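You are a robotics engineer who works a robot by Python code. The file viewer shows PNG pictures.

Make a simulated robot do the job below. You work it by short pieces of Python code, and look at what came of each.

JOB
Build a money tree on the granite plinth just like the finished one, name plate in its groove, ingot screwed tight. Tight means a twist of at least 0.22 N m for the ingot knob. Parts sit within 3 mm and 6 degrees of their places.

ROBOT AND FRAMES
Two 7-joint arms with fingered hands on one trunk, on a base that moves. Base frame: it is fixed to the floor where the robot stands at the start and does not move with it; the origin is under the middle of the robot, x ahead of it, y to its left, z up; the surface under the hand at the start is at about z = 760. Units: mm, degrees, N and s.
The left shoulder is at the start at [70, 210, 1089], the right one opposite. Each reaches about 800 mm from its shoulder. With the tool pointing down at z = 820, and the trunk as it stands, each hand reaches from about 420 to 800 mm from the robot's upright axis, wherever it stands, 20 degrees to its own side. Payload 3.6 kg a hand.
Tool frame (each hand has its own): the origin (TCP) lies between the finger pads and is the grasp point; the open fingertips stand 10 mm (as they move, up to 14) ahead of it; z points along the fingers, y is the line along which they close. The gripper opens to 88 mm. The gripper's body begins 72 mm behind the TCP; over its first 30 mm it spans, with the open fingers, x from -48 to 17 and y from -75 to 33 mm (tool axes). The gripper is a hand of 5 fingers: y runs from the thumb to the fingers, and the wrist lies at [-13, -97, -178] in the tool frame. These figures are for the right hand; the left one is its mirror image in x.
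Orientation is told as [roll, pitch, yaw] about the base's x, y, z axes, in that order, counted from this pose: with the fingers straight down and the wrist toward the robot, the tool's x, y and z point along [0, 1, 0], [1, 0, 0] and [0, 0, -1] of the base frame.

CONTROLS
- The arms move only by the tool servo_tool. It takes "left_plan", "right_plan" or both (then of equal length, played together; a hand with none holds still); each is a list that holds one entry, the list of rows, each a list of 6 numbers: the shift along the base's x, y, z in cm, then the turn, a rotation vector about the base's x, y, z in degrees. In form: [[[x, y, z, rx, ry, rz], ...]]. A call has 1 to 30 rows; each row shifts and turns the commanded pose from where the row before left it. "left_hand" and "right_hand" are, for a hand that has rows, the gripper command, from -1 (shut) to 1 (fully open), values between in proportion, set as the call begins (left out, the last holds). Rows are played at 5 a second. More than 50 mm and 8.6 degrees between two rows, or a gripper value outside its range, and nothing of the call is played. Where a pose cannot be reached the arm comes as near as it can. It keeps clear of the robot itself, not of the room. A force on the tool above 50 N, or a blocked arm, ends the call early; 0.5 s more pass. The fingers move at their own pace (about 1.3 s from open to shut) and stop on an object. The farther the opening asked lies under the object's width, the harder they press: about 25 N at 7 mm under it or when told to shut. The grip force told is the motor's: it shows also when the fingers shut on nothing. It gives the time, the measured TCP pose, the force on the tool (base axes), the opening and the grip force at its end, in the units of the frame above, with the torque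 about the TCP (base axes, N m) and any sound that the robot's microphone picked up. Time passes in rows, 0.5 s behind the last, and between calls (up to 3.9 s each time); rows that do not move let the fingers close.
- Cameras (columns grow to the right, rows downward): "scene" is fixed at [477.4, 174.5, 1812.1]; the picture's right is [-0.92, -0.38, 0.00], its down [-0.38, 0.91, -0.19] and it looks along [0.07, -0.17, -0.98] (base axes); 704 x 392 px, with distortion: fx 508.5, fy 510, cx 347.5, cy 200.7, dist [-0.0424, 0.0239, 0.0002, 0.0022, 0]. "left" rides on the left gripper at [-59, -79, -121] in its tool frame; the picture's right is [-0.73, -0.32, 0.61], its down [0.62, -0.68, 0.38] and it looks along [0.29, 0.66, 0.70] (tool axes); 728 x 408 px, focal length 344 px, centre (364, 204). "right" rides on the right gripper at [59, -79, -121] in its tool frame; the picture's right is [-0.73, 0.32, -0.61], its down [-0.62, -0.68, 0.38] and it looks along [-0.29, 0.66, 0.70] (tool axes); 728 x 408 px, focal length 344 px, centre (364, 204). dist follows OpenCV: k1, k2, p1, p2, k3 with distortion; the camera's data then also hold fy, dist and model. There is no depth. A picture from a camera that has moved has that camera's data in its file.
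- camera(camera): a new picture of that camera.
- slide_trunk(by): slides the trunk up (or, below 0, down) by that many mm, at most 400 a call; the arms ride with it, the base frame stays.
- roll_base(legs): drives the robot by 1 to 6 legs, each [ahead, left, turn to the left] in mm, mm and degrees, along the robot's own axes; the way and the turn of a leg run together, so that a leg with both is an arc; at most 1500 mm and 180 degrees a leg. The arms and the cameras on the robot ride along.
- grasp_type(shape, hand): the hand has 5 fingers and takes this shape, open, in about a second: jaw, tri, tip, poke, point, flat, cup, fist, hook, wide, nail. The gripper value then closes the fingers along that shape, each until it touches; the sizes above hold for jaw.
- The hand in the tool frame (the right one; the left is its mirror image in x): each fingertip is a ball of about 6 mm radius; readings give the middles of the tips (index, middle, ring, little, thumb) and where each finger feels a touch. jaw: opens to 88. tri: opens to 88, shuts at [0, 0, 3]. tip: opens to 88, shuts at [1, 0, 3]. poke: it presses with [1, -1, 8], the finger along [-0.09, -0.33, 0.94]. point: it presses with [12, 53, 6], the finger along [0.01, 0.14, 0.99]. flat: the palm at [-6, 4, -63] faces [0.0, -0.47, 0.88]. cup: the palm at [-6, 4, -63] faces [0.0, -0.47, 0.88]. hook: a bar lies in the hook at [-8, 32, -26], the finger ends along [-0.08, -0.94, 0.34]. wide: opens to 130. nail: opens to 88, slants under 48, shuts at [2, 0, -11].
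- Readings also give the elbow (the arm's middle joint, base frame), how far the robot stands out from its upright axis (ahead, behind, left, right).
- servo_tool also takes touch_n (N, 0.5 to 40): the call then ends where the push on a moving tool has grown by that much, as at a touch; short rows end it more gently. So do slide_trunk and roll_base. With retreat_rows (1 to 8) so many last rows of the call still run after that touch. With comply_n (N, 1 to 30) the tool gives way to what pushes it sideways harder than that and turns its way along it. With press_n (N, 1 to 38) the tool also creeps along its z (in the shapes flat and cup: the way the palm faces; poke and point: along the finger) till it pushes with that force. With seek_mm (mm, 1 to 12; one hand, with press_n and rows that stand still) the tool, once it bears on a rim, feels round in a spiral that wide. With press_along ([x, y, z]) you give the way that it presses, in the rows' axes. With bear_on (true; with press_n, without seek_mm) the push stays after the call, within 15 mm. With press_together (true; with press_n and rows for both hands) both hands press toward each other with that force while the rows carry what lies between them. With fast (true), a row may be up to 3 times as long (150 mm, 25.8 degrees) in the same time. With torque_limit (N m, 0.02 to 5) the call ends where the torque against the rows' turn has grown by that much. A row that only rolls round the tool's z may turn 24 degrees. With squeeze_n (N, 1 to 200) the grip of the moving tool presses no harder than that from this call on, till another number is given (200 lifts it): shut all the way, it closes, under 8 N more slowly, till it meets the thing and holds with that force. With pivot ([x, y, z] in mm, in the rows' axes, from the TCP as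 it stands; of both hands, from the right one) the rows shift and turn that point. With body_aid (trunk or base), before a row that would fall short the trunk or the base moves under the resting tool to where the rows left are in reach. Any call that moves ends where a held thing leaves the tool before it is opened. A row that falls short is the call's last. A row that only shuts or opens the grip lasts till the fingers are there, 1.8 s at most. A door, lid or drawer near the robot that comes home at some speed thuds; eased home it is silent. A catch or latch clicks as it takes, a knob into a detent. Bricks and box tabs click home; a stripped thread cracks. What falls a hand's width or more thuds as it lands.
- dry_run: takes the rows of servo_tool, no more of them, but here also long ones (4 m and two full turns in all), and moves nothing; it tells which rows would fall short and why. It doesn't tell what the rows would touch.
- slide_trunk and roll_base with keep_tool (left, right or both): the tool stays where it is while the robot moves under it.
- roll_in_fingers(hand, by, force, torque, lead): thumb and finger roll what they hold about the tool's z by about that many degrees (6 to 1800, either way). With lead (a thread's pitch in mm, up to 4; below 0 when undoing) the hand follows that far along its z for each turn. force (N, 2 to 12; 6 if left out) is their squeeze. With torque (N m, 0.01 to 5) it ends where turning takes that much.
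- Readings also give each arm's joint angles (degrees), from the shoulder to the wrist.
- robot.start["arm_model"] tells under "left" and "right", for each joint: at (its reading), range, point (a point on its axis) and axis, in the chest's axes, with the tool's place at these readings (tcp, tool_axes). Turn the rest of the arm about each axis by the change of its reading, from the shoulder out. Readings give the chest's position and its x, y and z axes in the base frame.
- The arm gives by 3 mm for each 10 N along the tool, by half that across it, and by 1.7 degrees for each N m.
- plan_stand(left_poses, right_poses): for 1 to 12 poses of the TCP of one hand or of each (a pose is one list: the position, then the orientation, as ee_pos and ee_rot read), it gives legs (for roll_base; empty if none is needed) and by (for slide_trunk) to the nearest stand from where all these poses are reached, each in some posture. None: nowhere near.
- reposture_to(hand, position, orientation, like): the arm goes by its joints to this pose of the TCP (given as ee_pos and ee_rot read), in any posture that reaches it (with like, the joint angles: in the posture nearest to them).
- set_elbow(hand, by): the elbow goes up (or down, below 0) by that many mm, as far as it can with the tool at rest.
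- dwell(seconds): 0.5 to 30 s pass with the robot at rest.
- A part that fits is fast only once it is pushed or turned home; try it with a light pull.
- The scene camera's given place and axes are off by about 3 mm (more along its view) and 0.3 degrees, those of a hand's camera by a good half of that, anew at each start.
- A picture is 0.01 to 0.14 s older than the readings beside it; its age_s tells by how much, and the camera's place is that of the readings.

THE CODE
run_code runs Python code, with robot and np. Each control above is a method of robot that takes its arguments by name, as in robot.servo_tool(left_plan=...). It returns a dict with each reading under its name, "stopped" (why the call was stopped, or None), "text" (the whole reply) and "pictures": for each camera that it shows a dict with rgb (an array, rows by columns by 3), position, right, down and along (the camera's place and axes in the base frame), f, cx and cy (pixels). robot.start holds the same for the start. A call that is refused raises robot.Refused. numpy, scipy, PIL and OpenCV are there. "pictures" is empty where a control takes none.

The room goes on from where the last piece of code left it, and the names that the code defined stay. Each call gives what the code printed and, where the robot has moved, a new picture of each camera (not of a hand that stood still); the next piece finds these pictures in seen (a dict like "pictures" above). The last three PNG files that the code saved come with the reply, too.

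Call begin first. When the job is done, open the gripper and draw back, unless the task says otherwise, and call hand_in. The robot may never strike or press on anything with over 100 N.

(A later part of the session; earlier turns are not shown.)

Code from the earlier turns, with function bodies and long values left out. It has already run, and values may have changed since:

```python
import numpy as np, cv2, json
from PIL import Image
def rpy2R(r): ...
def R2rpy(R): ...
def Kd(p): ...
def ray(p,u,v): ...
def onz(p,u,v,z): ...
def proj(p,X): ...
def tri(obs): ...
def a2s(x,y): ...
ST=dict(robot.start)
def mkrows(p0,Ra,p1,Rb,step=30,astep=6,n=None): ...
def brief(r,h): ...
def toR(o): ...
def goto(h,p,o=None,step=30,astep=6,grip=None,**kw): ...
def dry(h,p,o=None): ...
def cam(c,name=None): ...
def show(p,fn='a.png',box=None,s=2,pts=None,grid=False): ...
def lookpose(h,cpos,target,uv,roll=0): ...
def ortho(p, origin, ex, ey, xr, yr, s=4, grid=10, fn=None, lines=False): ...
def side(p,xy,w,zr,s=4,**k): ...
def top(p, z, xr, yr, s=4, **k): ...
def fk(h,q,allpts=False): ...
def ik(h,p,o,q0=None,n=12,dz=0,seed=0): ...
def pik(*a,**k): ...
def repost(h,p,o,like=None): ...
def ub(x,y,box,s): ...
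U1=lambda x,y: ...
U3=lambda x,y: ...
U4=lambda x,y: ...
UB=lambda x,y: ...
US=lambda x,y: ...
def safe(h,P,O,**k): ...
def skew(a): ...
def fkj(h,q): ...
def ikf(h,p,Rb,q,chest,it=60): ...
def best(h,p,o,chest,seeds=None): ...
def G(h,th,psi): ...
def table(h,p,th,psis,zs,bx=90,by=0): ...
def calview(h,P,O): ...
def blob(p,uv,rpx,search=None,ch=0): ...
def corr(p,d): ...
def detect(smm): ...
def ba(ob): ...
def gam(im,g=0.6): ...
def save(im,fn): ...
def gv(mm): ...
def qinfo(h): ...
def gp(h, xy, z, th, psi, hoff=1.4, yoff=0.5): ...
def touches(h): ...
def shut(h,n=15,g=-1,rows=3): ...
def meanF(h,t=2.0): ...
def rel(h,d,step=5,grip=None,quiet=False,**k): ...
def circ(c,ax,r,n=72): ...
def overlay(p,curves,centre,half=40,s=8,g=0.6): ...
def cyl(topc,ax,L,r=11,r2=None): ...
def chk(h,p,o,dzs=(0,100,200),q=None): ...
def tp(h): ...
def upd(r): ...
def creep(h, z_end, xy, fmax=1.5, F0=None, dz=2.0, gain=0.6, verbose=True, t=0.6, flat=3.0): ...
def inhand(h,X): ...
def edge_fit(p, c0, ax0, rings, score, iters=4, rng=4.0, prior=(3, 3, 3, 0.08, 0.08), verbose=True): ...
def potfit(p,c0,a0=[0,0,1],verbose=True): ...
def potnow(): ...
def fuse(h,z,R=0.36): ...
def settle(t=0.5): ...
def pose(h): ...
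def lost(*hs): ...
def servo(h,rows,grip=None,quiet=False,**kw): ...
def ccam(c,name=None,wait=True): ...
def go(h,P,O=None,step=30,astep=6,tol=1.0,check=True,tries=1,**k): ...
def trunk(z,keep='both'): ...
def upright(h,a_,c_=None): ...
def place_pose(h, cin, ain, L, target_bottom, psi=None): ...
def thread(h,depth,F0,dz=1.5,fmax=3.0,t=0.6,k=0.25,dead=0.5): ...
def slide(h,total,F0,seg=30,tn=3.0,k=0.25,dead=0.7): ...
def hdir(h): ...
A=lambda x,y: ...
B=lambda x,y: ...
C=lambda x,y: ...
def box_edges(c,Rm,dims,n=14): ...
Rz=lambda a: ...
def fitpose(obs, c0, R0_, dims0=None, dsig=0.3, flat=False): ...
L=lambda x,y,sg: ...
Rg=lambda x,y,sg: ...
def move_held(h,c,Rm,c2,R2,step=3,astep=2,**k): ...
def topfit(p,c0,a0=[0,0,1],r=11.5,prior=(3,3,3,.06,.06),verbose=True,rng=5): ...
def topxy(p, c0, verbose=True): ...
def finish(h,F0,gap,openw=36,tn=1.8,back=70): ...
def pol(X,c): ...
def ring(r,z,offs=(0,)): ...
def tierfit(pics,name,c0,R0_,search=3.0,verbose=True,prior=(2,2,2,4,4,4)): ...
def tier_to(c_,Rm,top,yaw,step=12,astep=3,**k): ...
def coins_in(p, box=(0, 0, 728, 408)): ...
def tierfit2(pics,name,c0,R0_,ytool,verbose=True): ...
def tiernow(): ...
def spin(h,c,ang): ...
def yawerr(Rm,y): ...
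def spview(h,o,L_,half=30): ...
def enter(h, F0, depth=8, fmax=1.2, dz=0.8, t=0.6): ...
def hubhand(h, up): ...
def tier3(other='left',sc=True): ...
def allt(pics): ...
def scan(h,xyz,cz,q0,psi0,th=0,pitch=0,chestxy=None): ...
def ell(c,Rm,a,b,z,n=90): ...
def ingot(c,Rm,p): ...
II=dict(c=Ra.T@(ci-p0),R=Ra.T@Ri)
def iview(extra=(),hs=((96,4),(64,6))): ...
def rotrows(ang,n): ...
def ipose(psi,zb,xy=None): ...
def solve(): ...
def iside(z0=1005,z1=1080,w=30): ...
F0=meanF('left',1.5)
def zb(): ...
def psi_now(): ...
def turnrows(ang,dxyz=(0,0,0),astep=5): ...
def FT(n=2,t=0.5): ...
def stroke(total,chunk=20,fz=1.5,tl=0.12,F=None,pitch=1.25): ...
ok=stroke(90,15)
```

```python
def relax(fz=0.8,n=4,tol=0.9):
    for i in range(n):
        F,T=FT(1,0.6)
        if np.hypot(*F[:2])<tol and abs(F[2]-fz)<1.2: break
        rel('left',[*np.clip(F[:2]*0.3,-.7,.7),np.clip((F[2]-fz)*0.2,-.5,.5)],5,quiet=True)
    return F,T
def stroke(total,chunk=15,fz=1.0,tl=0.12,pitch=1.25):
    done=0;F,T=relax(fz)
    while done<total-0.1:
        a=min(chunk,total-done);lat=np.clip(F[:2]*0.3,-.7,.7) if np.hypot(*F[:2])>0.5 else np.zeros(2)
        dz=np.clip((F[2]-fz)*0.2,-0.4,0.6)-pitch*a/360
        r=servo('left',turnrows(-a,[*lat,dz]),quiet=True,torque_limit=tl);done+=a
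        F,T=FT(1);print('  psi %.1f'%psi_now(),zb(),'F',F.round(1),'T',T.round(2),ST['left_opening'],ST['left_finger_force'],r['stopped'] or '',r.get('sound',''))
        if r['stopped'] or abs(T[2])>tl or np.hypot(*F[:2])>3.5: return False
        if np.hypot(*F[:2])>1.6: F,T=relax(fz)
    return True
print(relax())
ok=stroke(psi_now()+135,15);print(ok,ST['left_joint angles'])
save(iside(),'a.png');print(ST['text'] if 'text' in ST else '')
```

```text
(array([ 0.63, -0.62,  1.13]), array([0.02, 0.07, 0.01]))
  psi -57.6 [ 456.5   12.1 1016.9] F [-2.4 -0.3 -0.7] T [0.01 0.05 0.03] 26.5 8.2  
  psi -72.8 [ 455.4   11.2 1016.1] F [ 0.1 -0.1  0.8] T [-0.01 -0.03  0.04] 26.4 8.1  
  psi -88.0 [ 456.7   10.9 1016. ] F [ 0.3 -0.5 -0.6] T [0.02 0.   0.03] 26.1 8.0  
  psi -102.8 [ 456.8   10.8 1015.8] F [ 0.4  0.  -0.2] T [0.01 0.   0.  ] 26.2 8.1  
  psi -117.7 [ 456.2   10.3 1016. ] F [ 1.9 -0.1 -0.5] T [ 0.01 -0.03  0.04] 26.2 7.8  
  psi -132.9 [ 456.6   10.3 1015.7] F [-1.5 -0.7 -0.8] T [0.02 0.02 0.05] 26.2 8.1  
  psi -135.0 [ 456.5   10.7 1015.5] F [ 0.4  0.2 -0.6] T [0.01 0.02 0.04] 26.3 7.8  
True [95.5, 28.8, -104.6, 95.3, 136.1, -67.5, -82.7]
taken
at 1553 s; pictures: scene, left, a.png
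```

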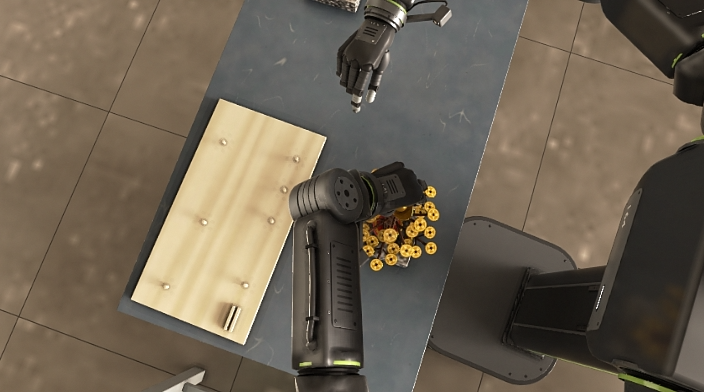

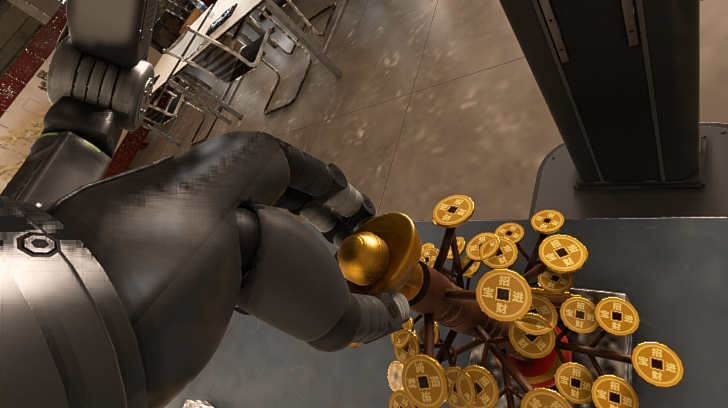

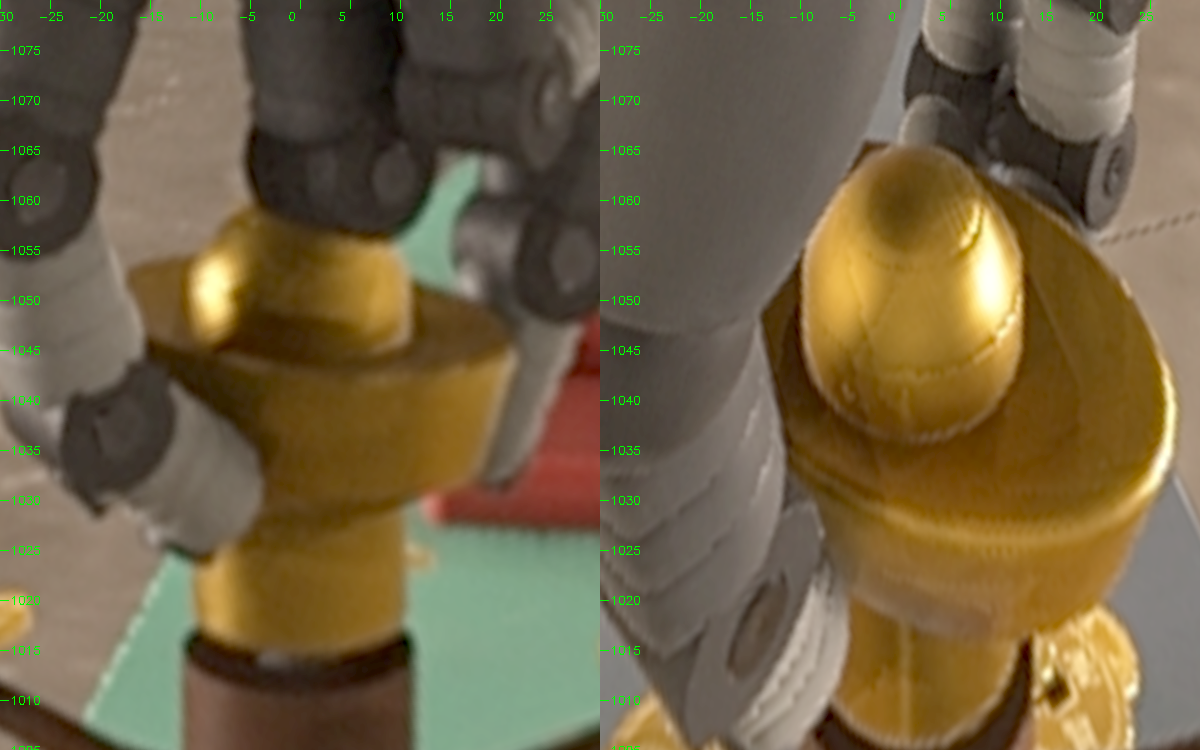

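```python
RODI=np.array([455.85,11.55]);ZB=1018.0
def reopen(psi_new,zb_):
    global II
    servo('left',[[0]*6]*7,grip=gv(74),quiet=True);print('open',ST['left_opening'],ST['left_fingertips'],meanF('left',.5))
    cur=psi_now();II=dict(c=np.array([-0.5,-0.8,25.0]),R=rpy2R([0,0,0]).T)
    P,R1=ipose(cur,zb_+3,RODI);goto('left',P,R1,3,3,quiet=True)
    r=servo('left',turnrows(psi_new-cur,astep=7.5),quiet=True,touch_n=4);assert not r['stopped'],r['stopped']
    P,R1=ipose(psi_new,zb_,RODI);go('left',P,R1,step=3,tol=.6)
def ifit(show_=True):
    l=ccam('left');p=ccam('right',wait=False);c=np.array([*RODI,ZB]);Rm=Rz(psi_now())
    im=np.hstack([overlay(l,ingot(c,Rm,l),c+[0,0,22],96,4),gam(top(l,ZB+29.3,(RODI[0]-38.4,RODI[0]+38.4),(RODI[1]-38.4,RODI[1]+38.4),10,grid=5))[:768]]);Image.fromarray(im).save('b.png');return l,p
reopen(45,ZB);print(ST['left_joint angles'])
l,p=ifit();save(iside(),'a.png');allt([l])
```

```text
open 74.5 [[-8.4, 43.3, 4.0], [8.3, 43.0, 3.1], [20.8, -5.7, -46.7], [30.8, -6.1, -51.6], [0.1, -43.9, 2.0]] [-0.12  0.01  0.05]
left est [ 456.2   11.6 1042.7] rot [-0.2, 0.1, 44.6] F [0.06, 0.04, 0.26] open 74.5 grip 0.3
[125.6, -0.9, -125.7, 117.5, 91.2, -77.2, 152.9]
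small   tier [ 456.1    11.2  1015.25] tilt [-0.05 -0.13] yaw 23.9 n 3 good 3
mid   tier [456.55  10.37 969.58] tilt [-0.3   0.02] yaw 57.4 n 2 good 2
big   tier [456.51  10.53 908.97] tilt [-0.28 -0.06] yaw 21.6 n 6 good 5
at 1566 s; pictures: scene, left, b.png, a.png
```

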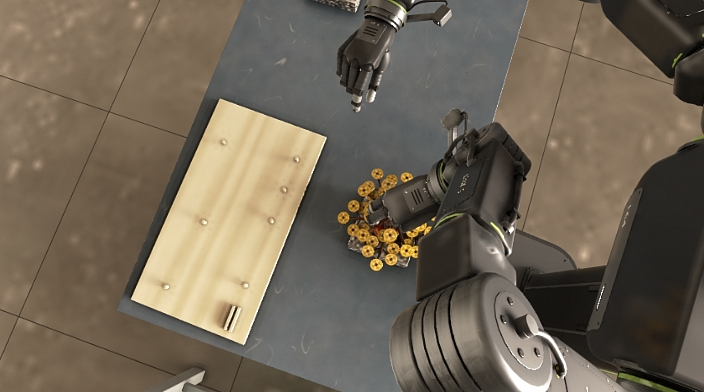

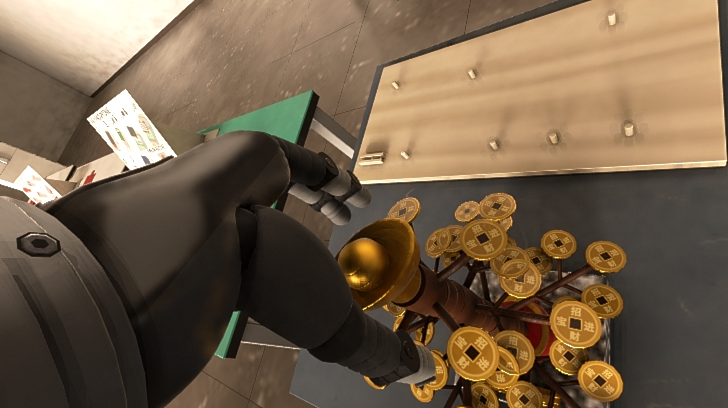

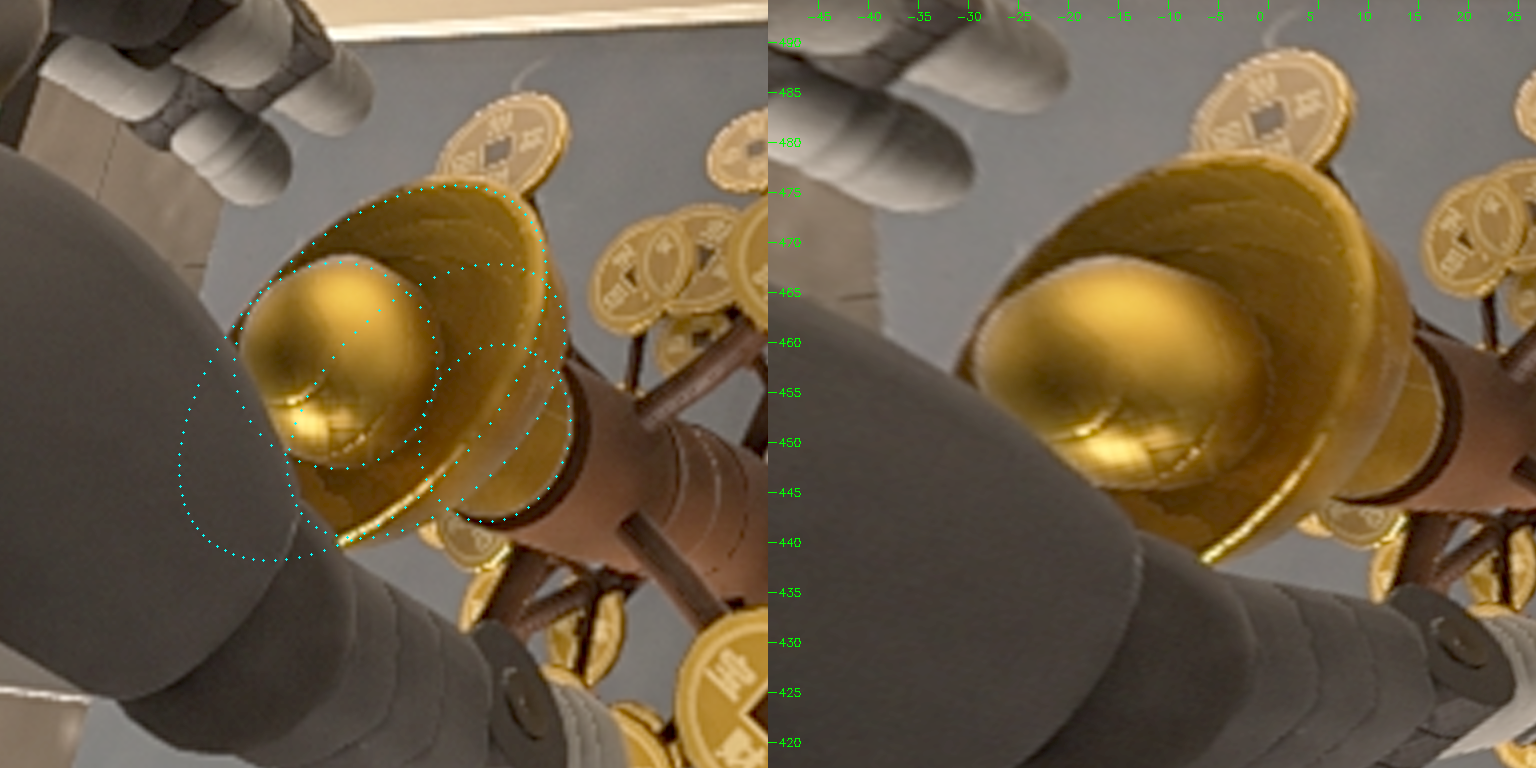

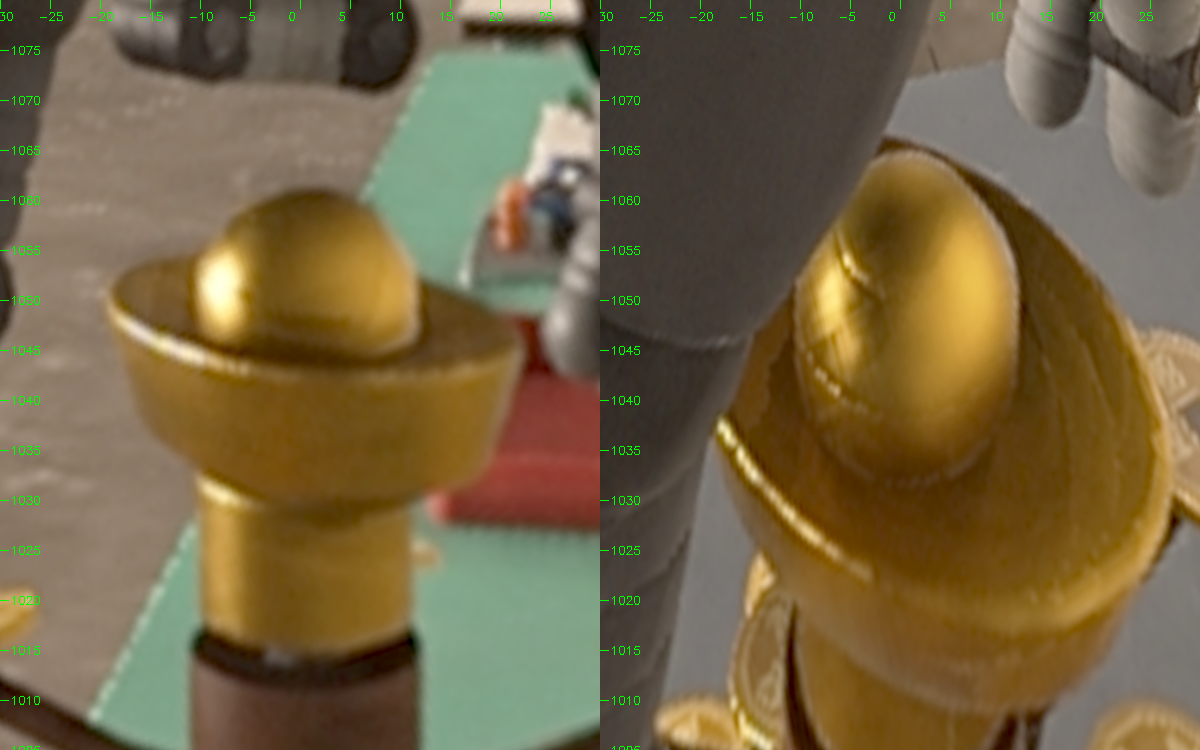

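```python
def regrip(N=8):
    servo('left',[[0]*6]*5,grip=gv(42),quiet=True)
    servo('left',[[0]*6]*5,grip=-1,squeeze_n=N,quiet=True);servo('left',[[0]*6]*4,quiet=True)
    F,T=FT(1);print('grip F',F.round(1),T.round(2),ST['left_opening'],ST['left_finger_force']);touches('left')
    relax(0.5)
F0=meanF('left',1.0);print(F0)
regrip()
ok=stroke(psi_now()+137,15,fz=0.5);print(ok)
save(iside(),'a.png')
```

```text
[0.2  0.12 0.04]
grip F [ 0.7  1.  -0.3] [0.   0.01 0.03] 23.6 8.1
left_touch: [[-6.4, 13.7, 2.9], [7.3, 13.1, 2.7], -, -, [0.0, -17.1, 2.1]]
  psi 29.9 [ 456.3   12.1 1016.9] F [ 1.2 -1.2 -0.1] T [0.04 0.01 0.  ] 22.8 7.9  
  psi 14.7 [ 456.9   12.3 1016.6] F [-1.3 -2.6 -0.2] T [0.04 0.02 0.  ] 22.9 7.7  
  psi 0.1 [ 457.    11.9 1016. ] F [-0.4  0.5 -0.2] T [-0.01  0.01  0.05] 23.2 8.1  
  psi -15.2 [ 455.3   11.2 1015.8] F [-0.1  0.3 -0.6] T [-0.03  0.02  0.02] 23.3 8.2  
  psi -30.2 [ 454.9   11.1 1015.4] F [-0.4  0.   1.6] T [-0.02  0.01  0.02] 23.0 8.2  
  psi -45.1 [ 455.    11.1 1015.5] F [-2.  -0.5  0.2] T [-0.01 -0.01  0.06] 23.4 8.1  
  psi -60.3 [ 454.7   11.2 1015.7] F [-3.6 -1.6 -0. ] T [-0.02  0.01  0.03] 23.1 8.0  
False
at 1597 s; pictures: scene, left, a.png
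```

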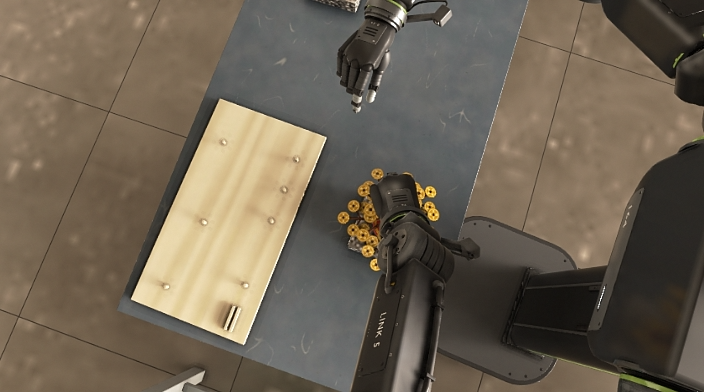

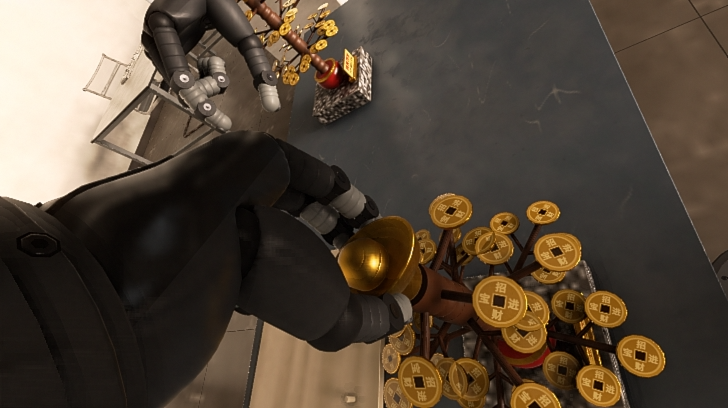

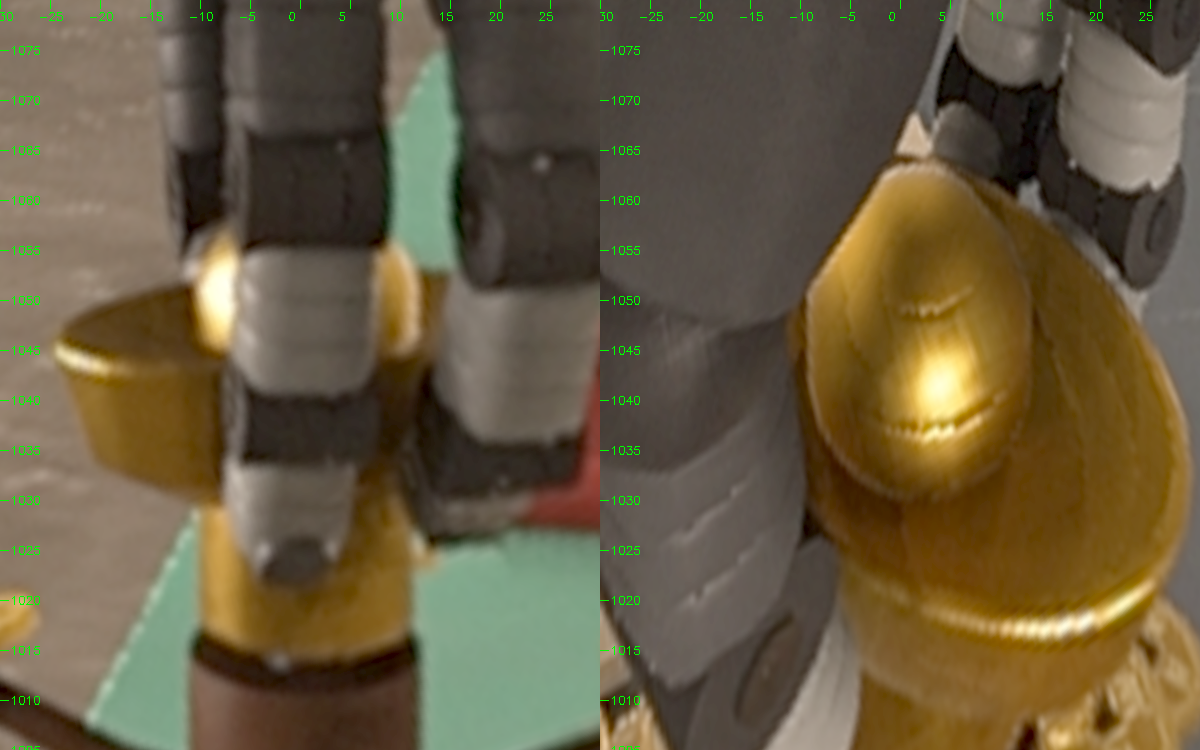

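```python
def relax(n=5,tol=0.9):
    for i in range(n):
        F,T=FT(1,0.6)
        if np.hypot(*F[:2])<tol: break
        rel('left',[*np.clip(F[:2]*0.3,-.8,.8),0],5,quiet=True)
    return F,T
def stroke(total,chunk=10,tl=0.12,pitch=1.25):
    done=0;F,T=relax();log=[]
    while done<total-0.1:
        a=min(chunk,total-done);lat=np.clip(F[:2]*0.3,-.7,.7) if np.hypot(*F[:2])>0.5 else np.zeros(2)
        dz=-pitch*a/360+(np.clip(F[2]*0.1,-.3,.3) if abs(F[2])>2.5 else 0)
        r=servo('left',turnrows(-a,[*lat,dz],4),quiet=True,torque_limit=tl);done+=a
        F,T=FT(1);log.append([psi_now(),*zb(),*F,T[2],ST['left_opening']])
        bad=r['stopped'] or abs(T[2])>tl or np.hypot(*F[:2])>4.5
        if bad: break
        if np.hypot(*F[:2])>1.5: F,T=relax()
    L=np.array(log);print(' psi',L[:,0].round(0),'\n |F|',np.hypot(L[:,4],L[:,5]).round(1),'\n Fz',L[:,6].round(1),'\n Tz',L[:,7],'\n open',L[[0,-1],8],'z',L[[0,-1],3],r['stopped'])
    return not bad
def regrip(N=6):
    servo('left',[[0]*6]*5,grip=gv(42),quiet=True)
    servo('left',[[0]*6]*6,grip=-1,squeeze_n=N,quiet=True);servo('left',[[0]*6]*4,quiet=True)
    F,T=FT(1);print('grip F',F.round(1),T.round(2),ST['left_opening'],ST['left_finger_force']);touches('left')
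print(relax())
ok=stroke(psi_now()+137);print(ok)
ZB=1018.2
reopen(45,ZB+1.0)
l,p=ifit();save(iside(),'a.png');allt([l])
```

```text
(array([ 0.23, -0.1 , -0.2 ]), array([-0.02,  0.  ,  0.01]))
 psi [ -70.  -80.  -90. -100. -110. -120. -130. -137.] 
 |F| [2.  2.  1.5 0.2 2.2 2.3 1.6 0.9] 
 Fz [ 0.   0.1  0.   0.1 -0.1  0.1 -0.1 -0.1] 
 Tz [ 0.02  0.03  0.02 -0.01  0.06  0.02  0.02  0.07] 
 open [22.2 21.4] z [1016.2 1015.7] None
True
open 77.5 [[-7.7, 41.9, 4.2], [6.8, 42.1, 4.7], [21.2, -6.1, -47.0], [29.8, -6.9, -52.0], [-0.4, -44.2, 3.2]] [-0.08 -0.4   0.23]
left est [ 456.7   13.1 1044.4] rot [-0.4, -0.3, 44.7] F [-0.23, 0.06, 0.05] open 77.1 grip 0.0
small   tier [ 455.98   11.64 1015.21] tilt [-0.03 -0.26] yaw 23.9 n 3 good 3
mid   tier [456.52  10.92 969.58] tilt [-0.23  0.04] yaw 57.3 n 2 good 2
big   tier [456.54  11.13 908.99] tilt [-0.31 -0.1 ] yaw 21.6 n 7 good 6
at 1636 s; pictures: scene, left, b.png, a.png
```

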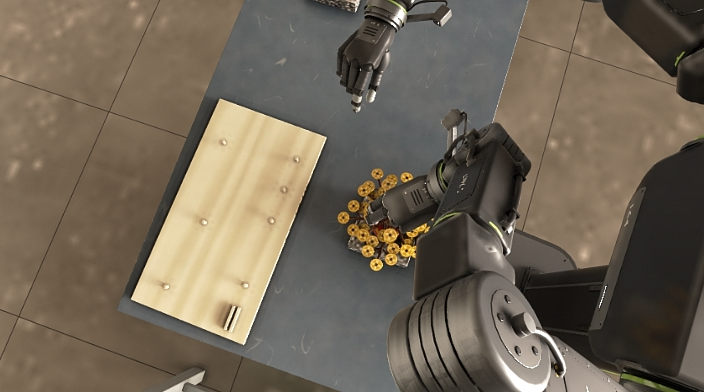

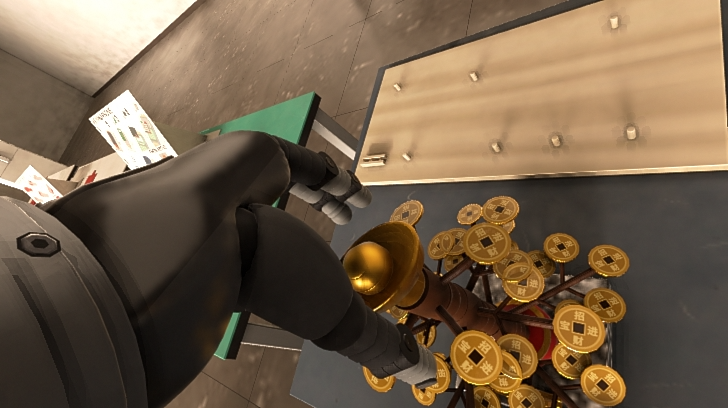

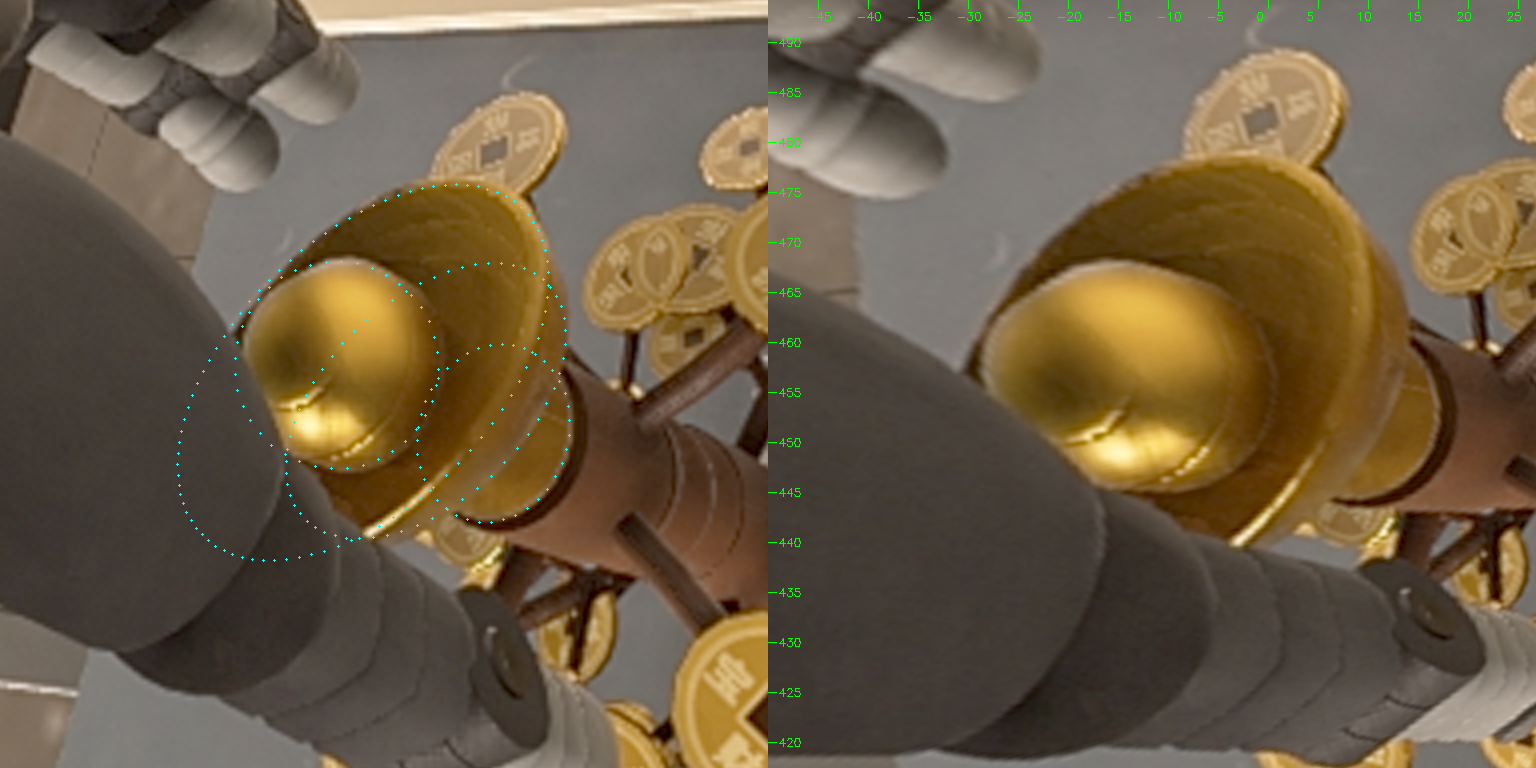

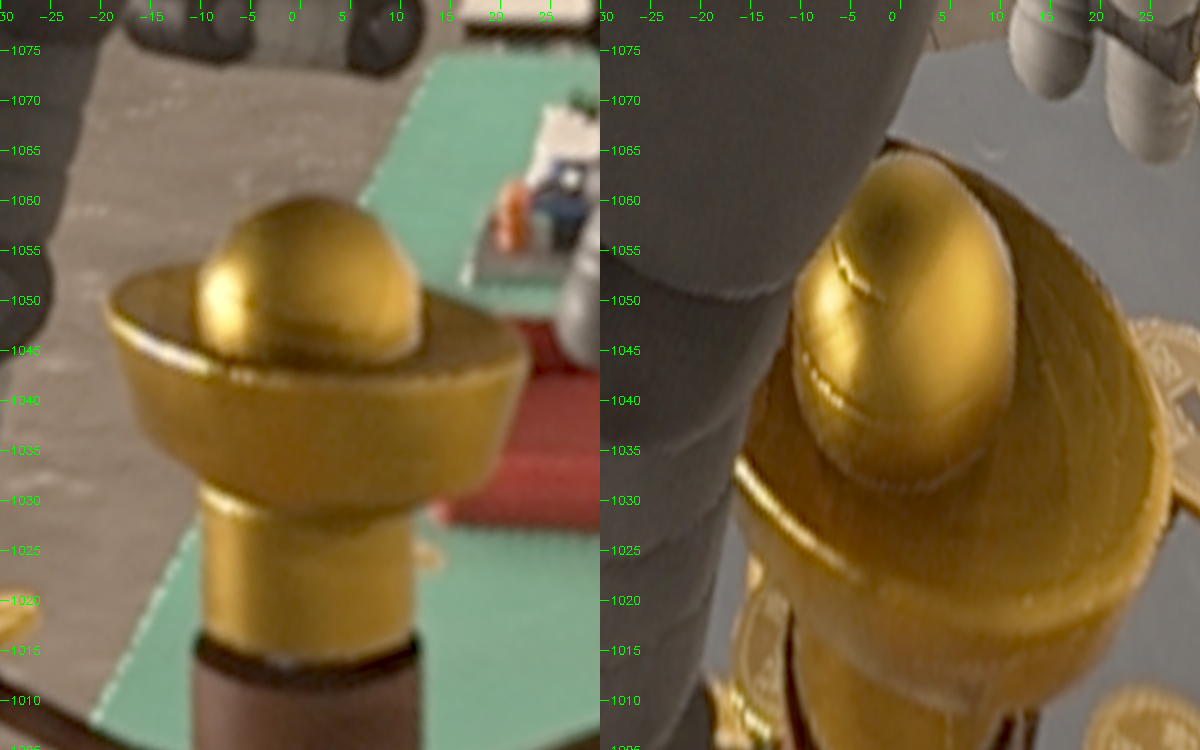

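```python
rel('left',[-0.3,-0.8,0],5,quiet=True)
regrip(6)
ok=stroke(psi_now()+139);print(ok)
if ok:
    ZB-=0.62;reopen(45,ZB+1.0)
    l,p=ifit();allt([l])
save(iside(),'a.png')
```

```text
grip F [-0.5 -0.4  0.1] [ 0.02 -0.01 -0.07] 24.8 6.0
left_touch: [[-6.9, 13.6, 1.9], [7.8, 14.0, 2.0], -, -, [-0.2, -17.8, 1.5]]
 psi [  35.   25.   15.    5.   -5.  -15.  -25.  -35.  -45.  -55.  -65.  -75.  -85.  -95. -105. -115. -125. -135. -139.] 
 |F| [1.1 1.2 2.4 0.6 0.5 1.7 2.  0.7 0.8 0.3 1.5 1.1 2.  2.  2.2 2.1 0.6 1.3 1.7] 
 Fz [ 0.2 -0.1 -0.2  0.   0.  -0.2  0.2 -0.2 -0.1 -0.1  0.2 -0.4  0.2 -0.1  0.2  0.1  0.3  0.  -0.3] 
 Tz [0.06 0.04 0.08 0.03 0.05 0.04 0.03 0.03 0.06 0.04 0.06 0.01 0.02 0.04 0.04 0.04 0.03 0.04 0.04] 
 open [24.4 23. ] z [1018.4 1017.9] None
True
open 74.5 [[-8.1, 42.8, 3.1], [7.5, 43.4, 2.7], [21.3, -5.7, -47.0], [30.5, -6.1, -51.2], [0.1, -43.4, 2.7]] [0.14 0.03 0.16]
left est [ 455.7   12.  1043.6] rot [0.1, -0.1, 45.0] F [0.38, 0.1, -0.07] open 74.5 grip 0.1
small   tier [ 456.1    11.36 1014.93] tilt [ 0.25 -0.27] yaw 24.1 n 3 good 3
mid   tier [456.59  10.57 969.52] tilt [-0.07  0.04] yaw 57.4 n 2 good 2
big   tier [456.68  10.77 908.84] tilt [ 0.01 -0.25] yaw 21.6 n 6 good 5
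at 1711 s; pictures: scene, b.png, a.png
```

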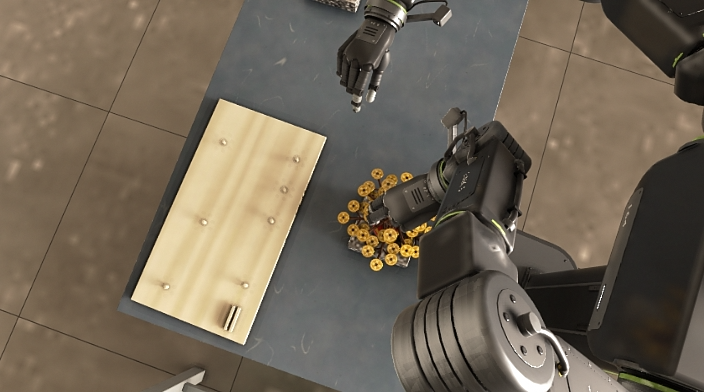

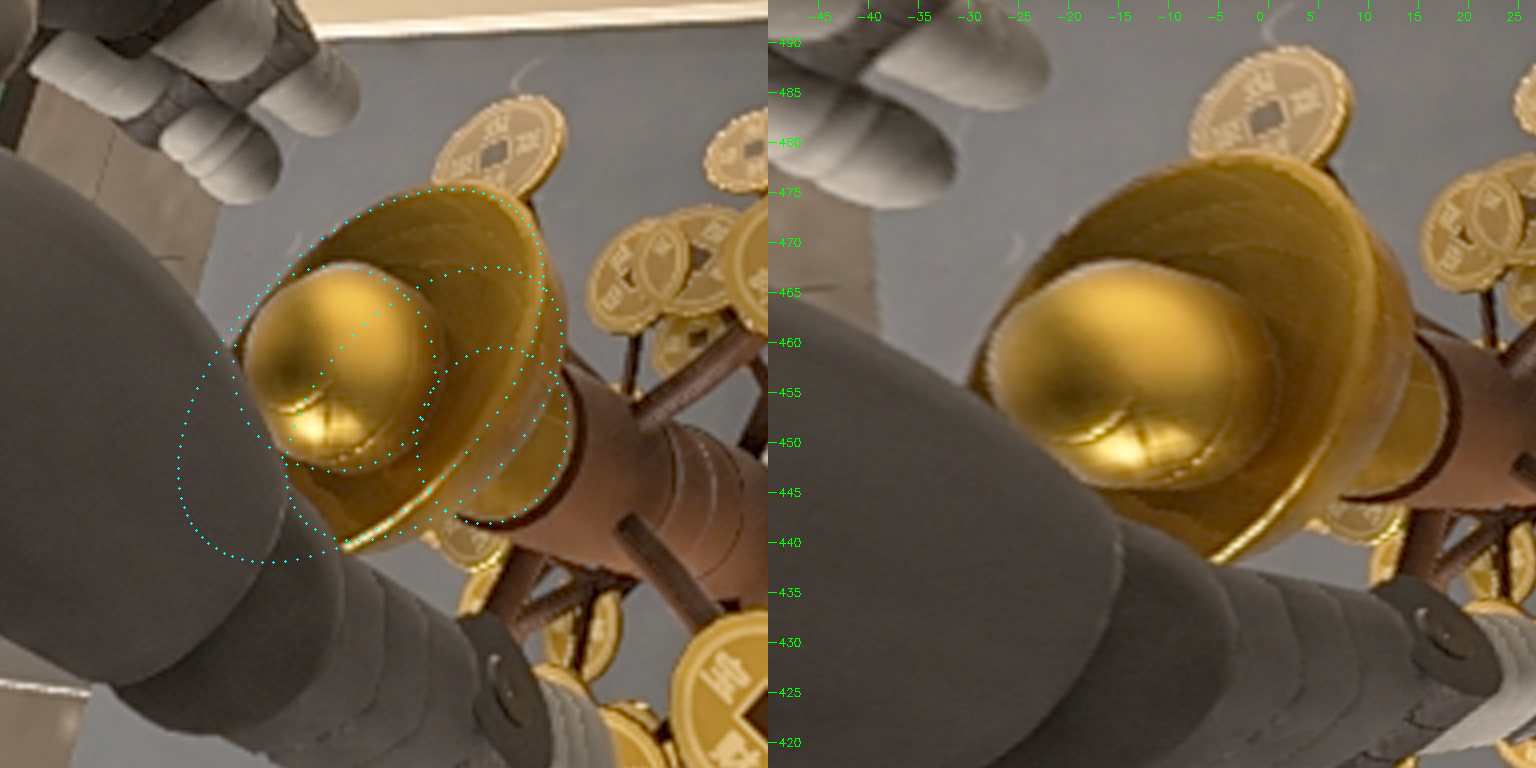

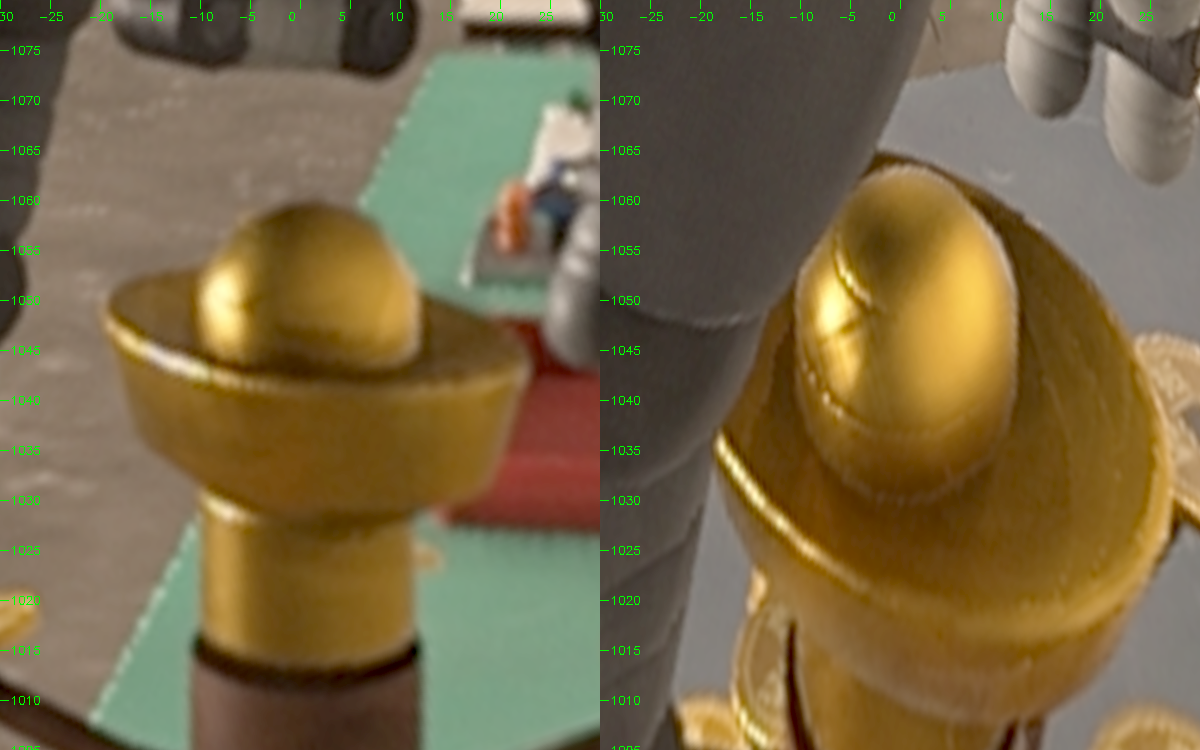

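```python
regrip(6)
ok=stroke(psi_now()+140);print(ok)
if ok:
    ZB-=0.62;reopen(45,ZB+1.0)
    l=ccam('left');allt([l])
save(iside(),'a.png')
```

```text
grip F [ 0.   0.6 -0.1] [-0.02 -0.01  0.  ] 26.6 5.8
left_touch: [[-7.3, 14.6, 3.1], [5.8, 13.9, 1.9], -, -, [0.7, -17.3, 1.1]]
 psi [  35.   25.   15.    5.   -5.  -15.  -25.  -35.  -45.  -55.  -65.  -75.  -85.  -95. -105. -115. -125. -135. -140.] 
 |F| [1.7 0.8 0.3 1.6 0.2 0.4 1.4 1.5 0.3 1.2 0.8 1.2 1.6 1.8 1.2 0.6 1.9 0.7 0.4] 
 Fz [ 0.1 -0.4 -0.   0.5  0.3  0.2 -0.1  0.2  0.2 -0.2  0.1  0.2 -0.1 -1.2 -0.8 -1.  -0.8  0.1 -0.1] 
 Tz [ 0.    0.04  0.05  0.05  0.04  0.02  0.05  0.04  0.03  0.04  0.08 -0.02 -0.02  0.03  0.04  0.02  0.05 -0.01  0.06] 
 open [26.5 26.8] z [1018.8 1018.9] None
True
open 75.3 [[-8.0, 43.0, 3.3], [8.2, 43.3, 4.0], [21.6, -5.9, -47.4], [29.4, -7.2, -51.7], [0.3, -43.7, 3.5]] [ 0.02  0.15 -0.09]
left est [ 455.6   12.5 1044. ] rot [-0.1, -0.2, 45.0] F [-0.08, -0.31, -0.04] open 75.3 grip 0.2
small   tier [ 456.02   11.81 1015.14] tilt [ 0.05 -0.2 ] yaw 23.8 n 3 good 3
mid   tier [456.48  11.09 969.57] tilt [-0.17  0.05] yaw 57.3 n 2 good 2
big   tier [456.4   11.33 908.49] tilt [-0.57  0.02] yaw 21.5 n 7 good 5
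at 1776 s; pictures: scene, a.png
```

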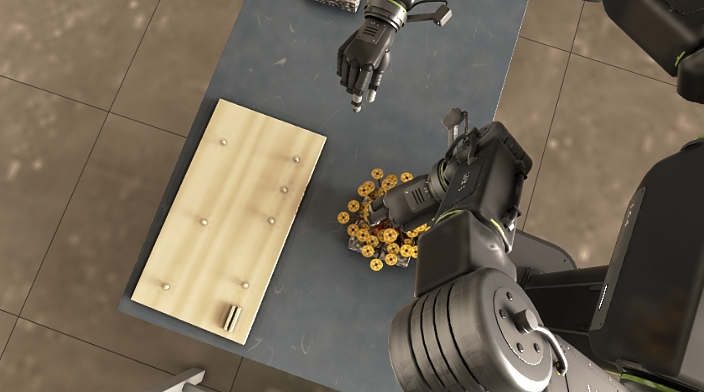

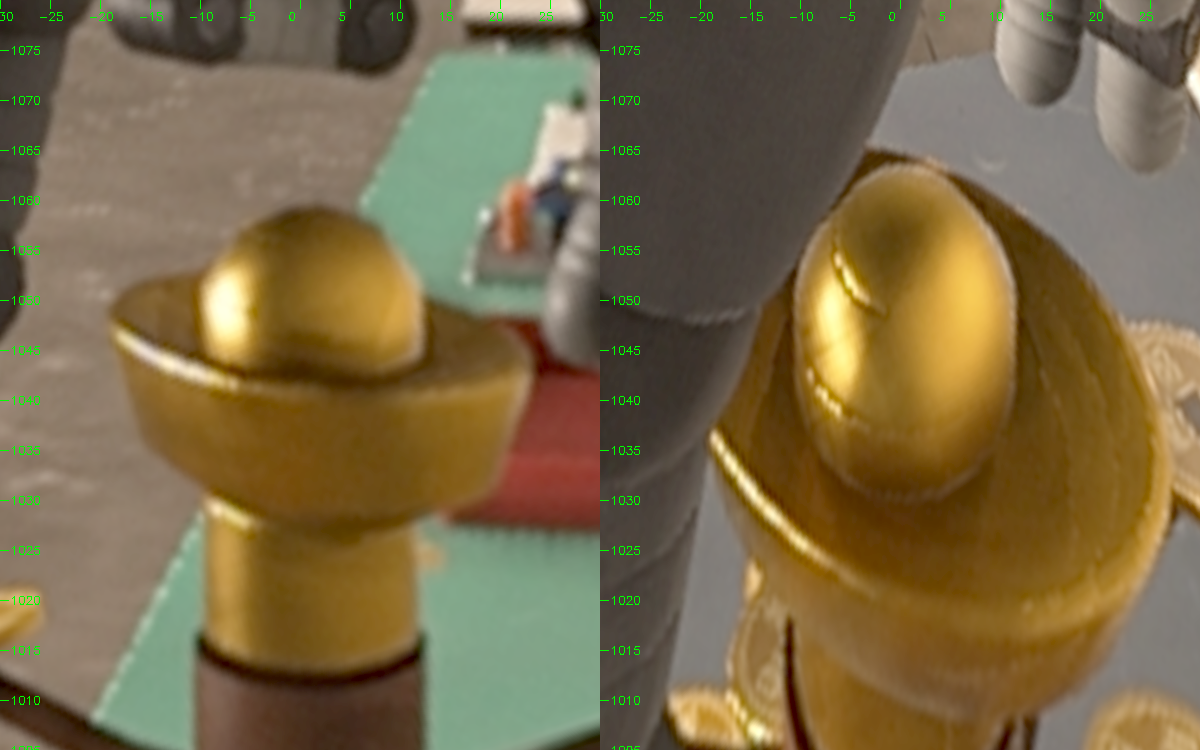

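```python
regrip(7)
ok=stroke(psi_now()+140);print(ok)
if ok:
    ZB-=0.62;reopen(45,ZB+1.0)
l=ccam('left');allt([l])
save(iside(),'a.png')
```

```text
grip F [-0.4 -1.2  0. ] [-0.01 -0.02 -0.02] 25.5 6.7
left_touch: [[-6.2, 15.8, 3.5], [6.6, 15.1, 2.8], -, -, [0.2, -15.8, 1.8]]
 psi [  35.   25.   15.    5.   -5.  -15.  -25.  -35.  -45.  -55.  -65.  -75.  -85.  -95. -105. -115. -125. -135. -140.] 
 |F| [3.5 1.9 1.2 0.6 3.1 1.3 1.3 0.6 0.4 2.4 1.  1.4 1.7 1.2 0.7 0.2 1.6 1.3 0.7] 
 Fz [-2.  -0.1 -3.2 -0.   0.2 -0.2 -0.   0.2  0.   0.4 -0.1 -1.1 -1.8 -1.4 -1.7 -1.9 -0.9 -1.6 -1.6] 
 Tz [ 0.05 -0.01  0.06  0.03  0.05  0.03  0.07  0.06  0.02  0.03  0.04  0.05  0.04  0.07  0.05  0.04  0.04  0.04  0.05] 
 open [27.3 25.8] z [1019.4 1019.5] None
True
open 74.4 [[-6.0, 42.7, 2.8], [6.1, 43.8, 2.7], [21.0, -6.4, -46.4], [30.3, -6.7, -52.8], [-0.4, -43.8, 2.6]] [-0.01 -0.28  0.07]
left est [ 457.5   12.3 1042.6] rot [0.3, -0.4, 45.2] F [-0.14, -0.18, 0.18] open 74.4 grip 0.1
small   tier [ 455.72   11.58 1014.7 ] tilt [ 0.08 -0.17] yaw 24.0 n 3 good 3
mid   tier [456.17  10.76 969.49] tilt [0.06 0.05] yaw 57.4 n 2 good 2
big   tier [456.04  10.97 908.89] tilt [ 0.01 -0.25] yaw 21.7 n 7 good 6
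at 1848 s; pictures: scene, a.png
```

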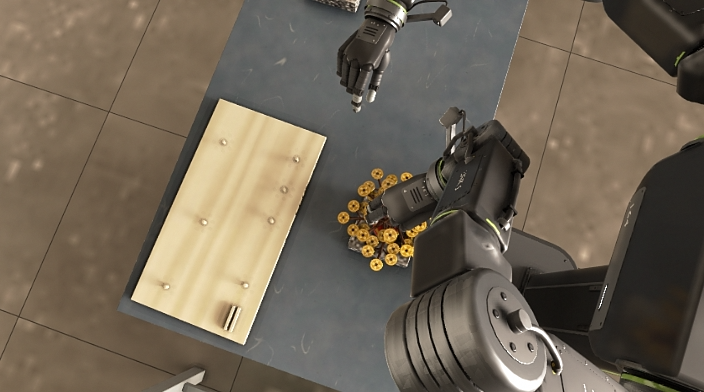

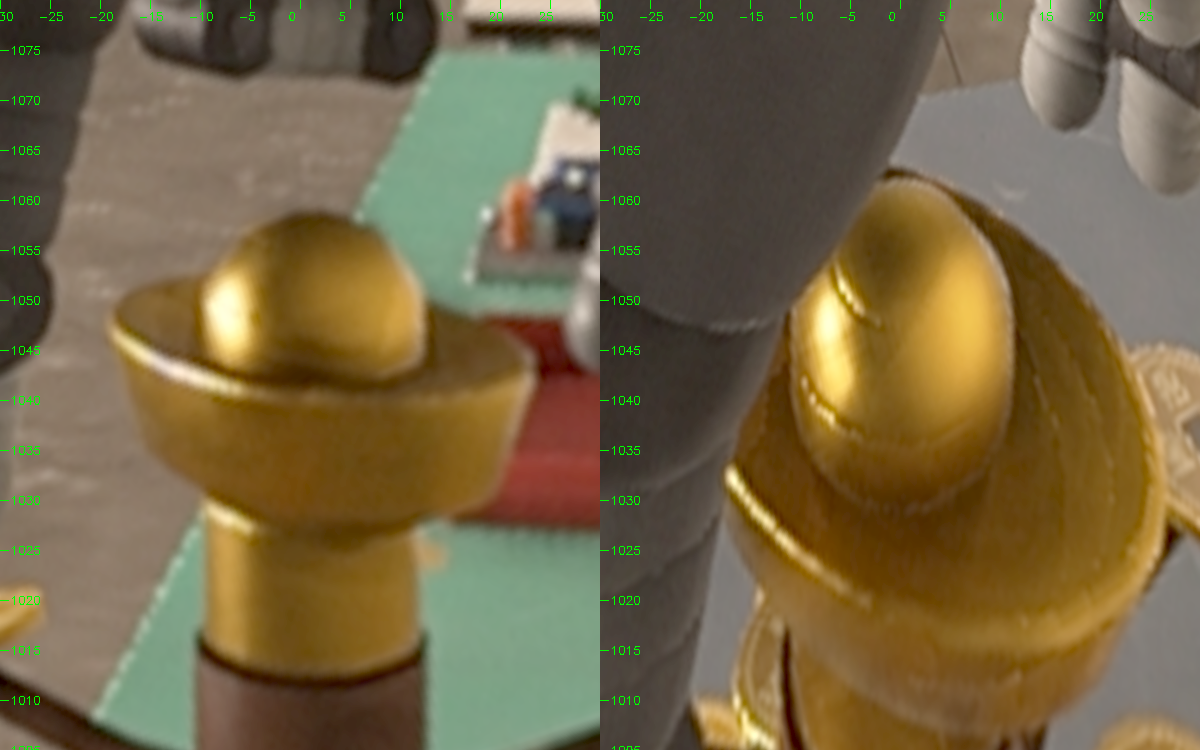

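```python
rel('left',[-1.2,-0.4,0],5,quiet=True)
regrip(7)
ok=stroke(psi_now()+140,tl=0.11);print(ok)
if ok:
    ZB-=0.62;reopen(45,ZB+1.0)
l=ccam('left');allt([l])
save(iside(),'a.png')
```

```text
grip F [-0.4  0.3  0.3] [0.01 0.02 0.  ] 27.7 6.6
left_touch: [[-5.8, 14.5, 2.1], [5.8, 14.0, 2.0], -, -, [0.0, -18.2, 1.1]]
 psi [  35.   25.   15.    5.   -5.  -15.  -25.  -35.  -45.  -55.  -65.  -75.  -85.  -95. -105. -115. -125. -135. -140.] 
 |F| [1.5 1.  2.2 0.6 2.3 1.  1.1 0.6 1.9 0.8 1.1 1.6 1.3 3.2 2.1 0.4 0.6 1.7 0.5] 
 Fz [-0.4  0.1  0.1 -1.3  0.1 -1.4 -0.   0.1  0.1 -0.4 -0.5  0.2 -0.2 -0.1 -0.2 -0.2  0.   0.1  0.1] 
 Tz [0.05 0.04 0.02 0.03 0.05 0.03 0.02 0.03 0.04 0.01 0.03 0.03 0.05 0.01 0.05 0.06 0.04 0.03 0.05] 
 open [27.4 27.4] z [1017.3 1018.2] None
True
open 75.7 [[-6.4, 43.2, 3.8], [8.3, 42.4, 4.3], [21.4, -6.6, -46.7], [29.9, -7.0, -51.4], [0.0, -43.7, 3.2]] [-0.09 -0.03  0.25]
left est [ 456.1   11.8 1041.9] rot [-0.1, 0.0, 45.0] F [0.05, -0.06, 0.18] open 75.7 grip 0.1
small   tier [ 455.78   12.31 1015.19] tilt [-0.08 -0.15] yaw 23.8 n 3 good 3
mid   tier [456.34  11.55 969.61] tilt [-0.25  0.06] yaw 57.2 n 2 good 2
big   tier [456.34  11.78 908.75] tilt [-0.46 -0.08] yaw 21.4 n 7 good 5
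at 1930 s; pictures: scene, a.png
```

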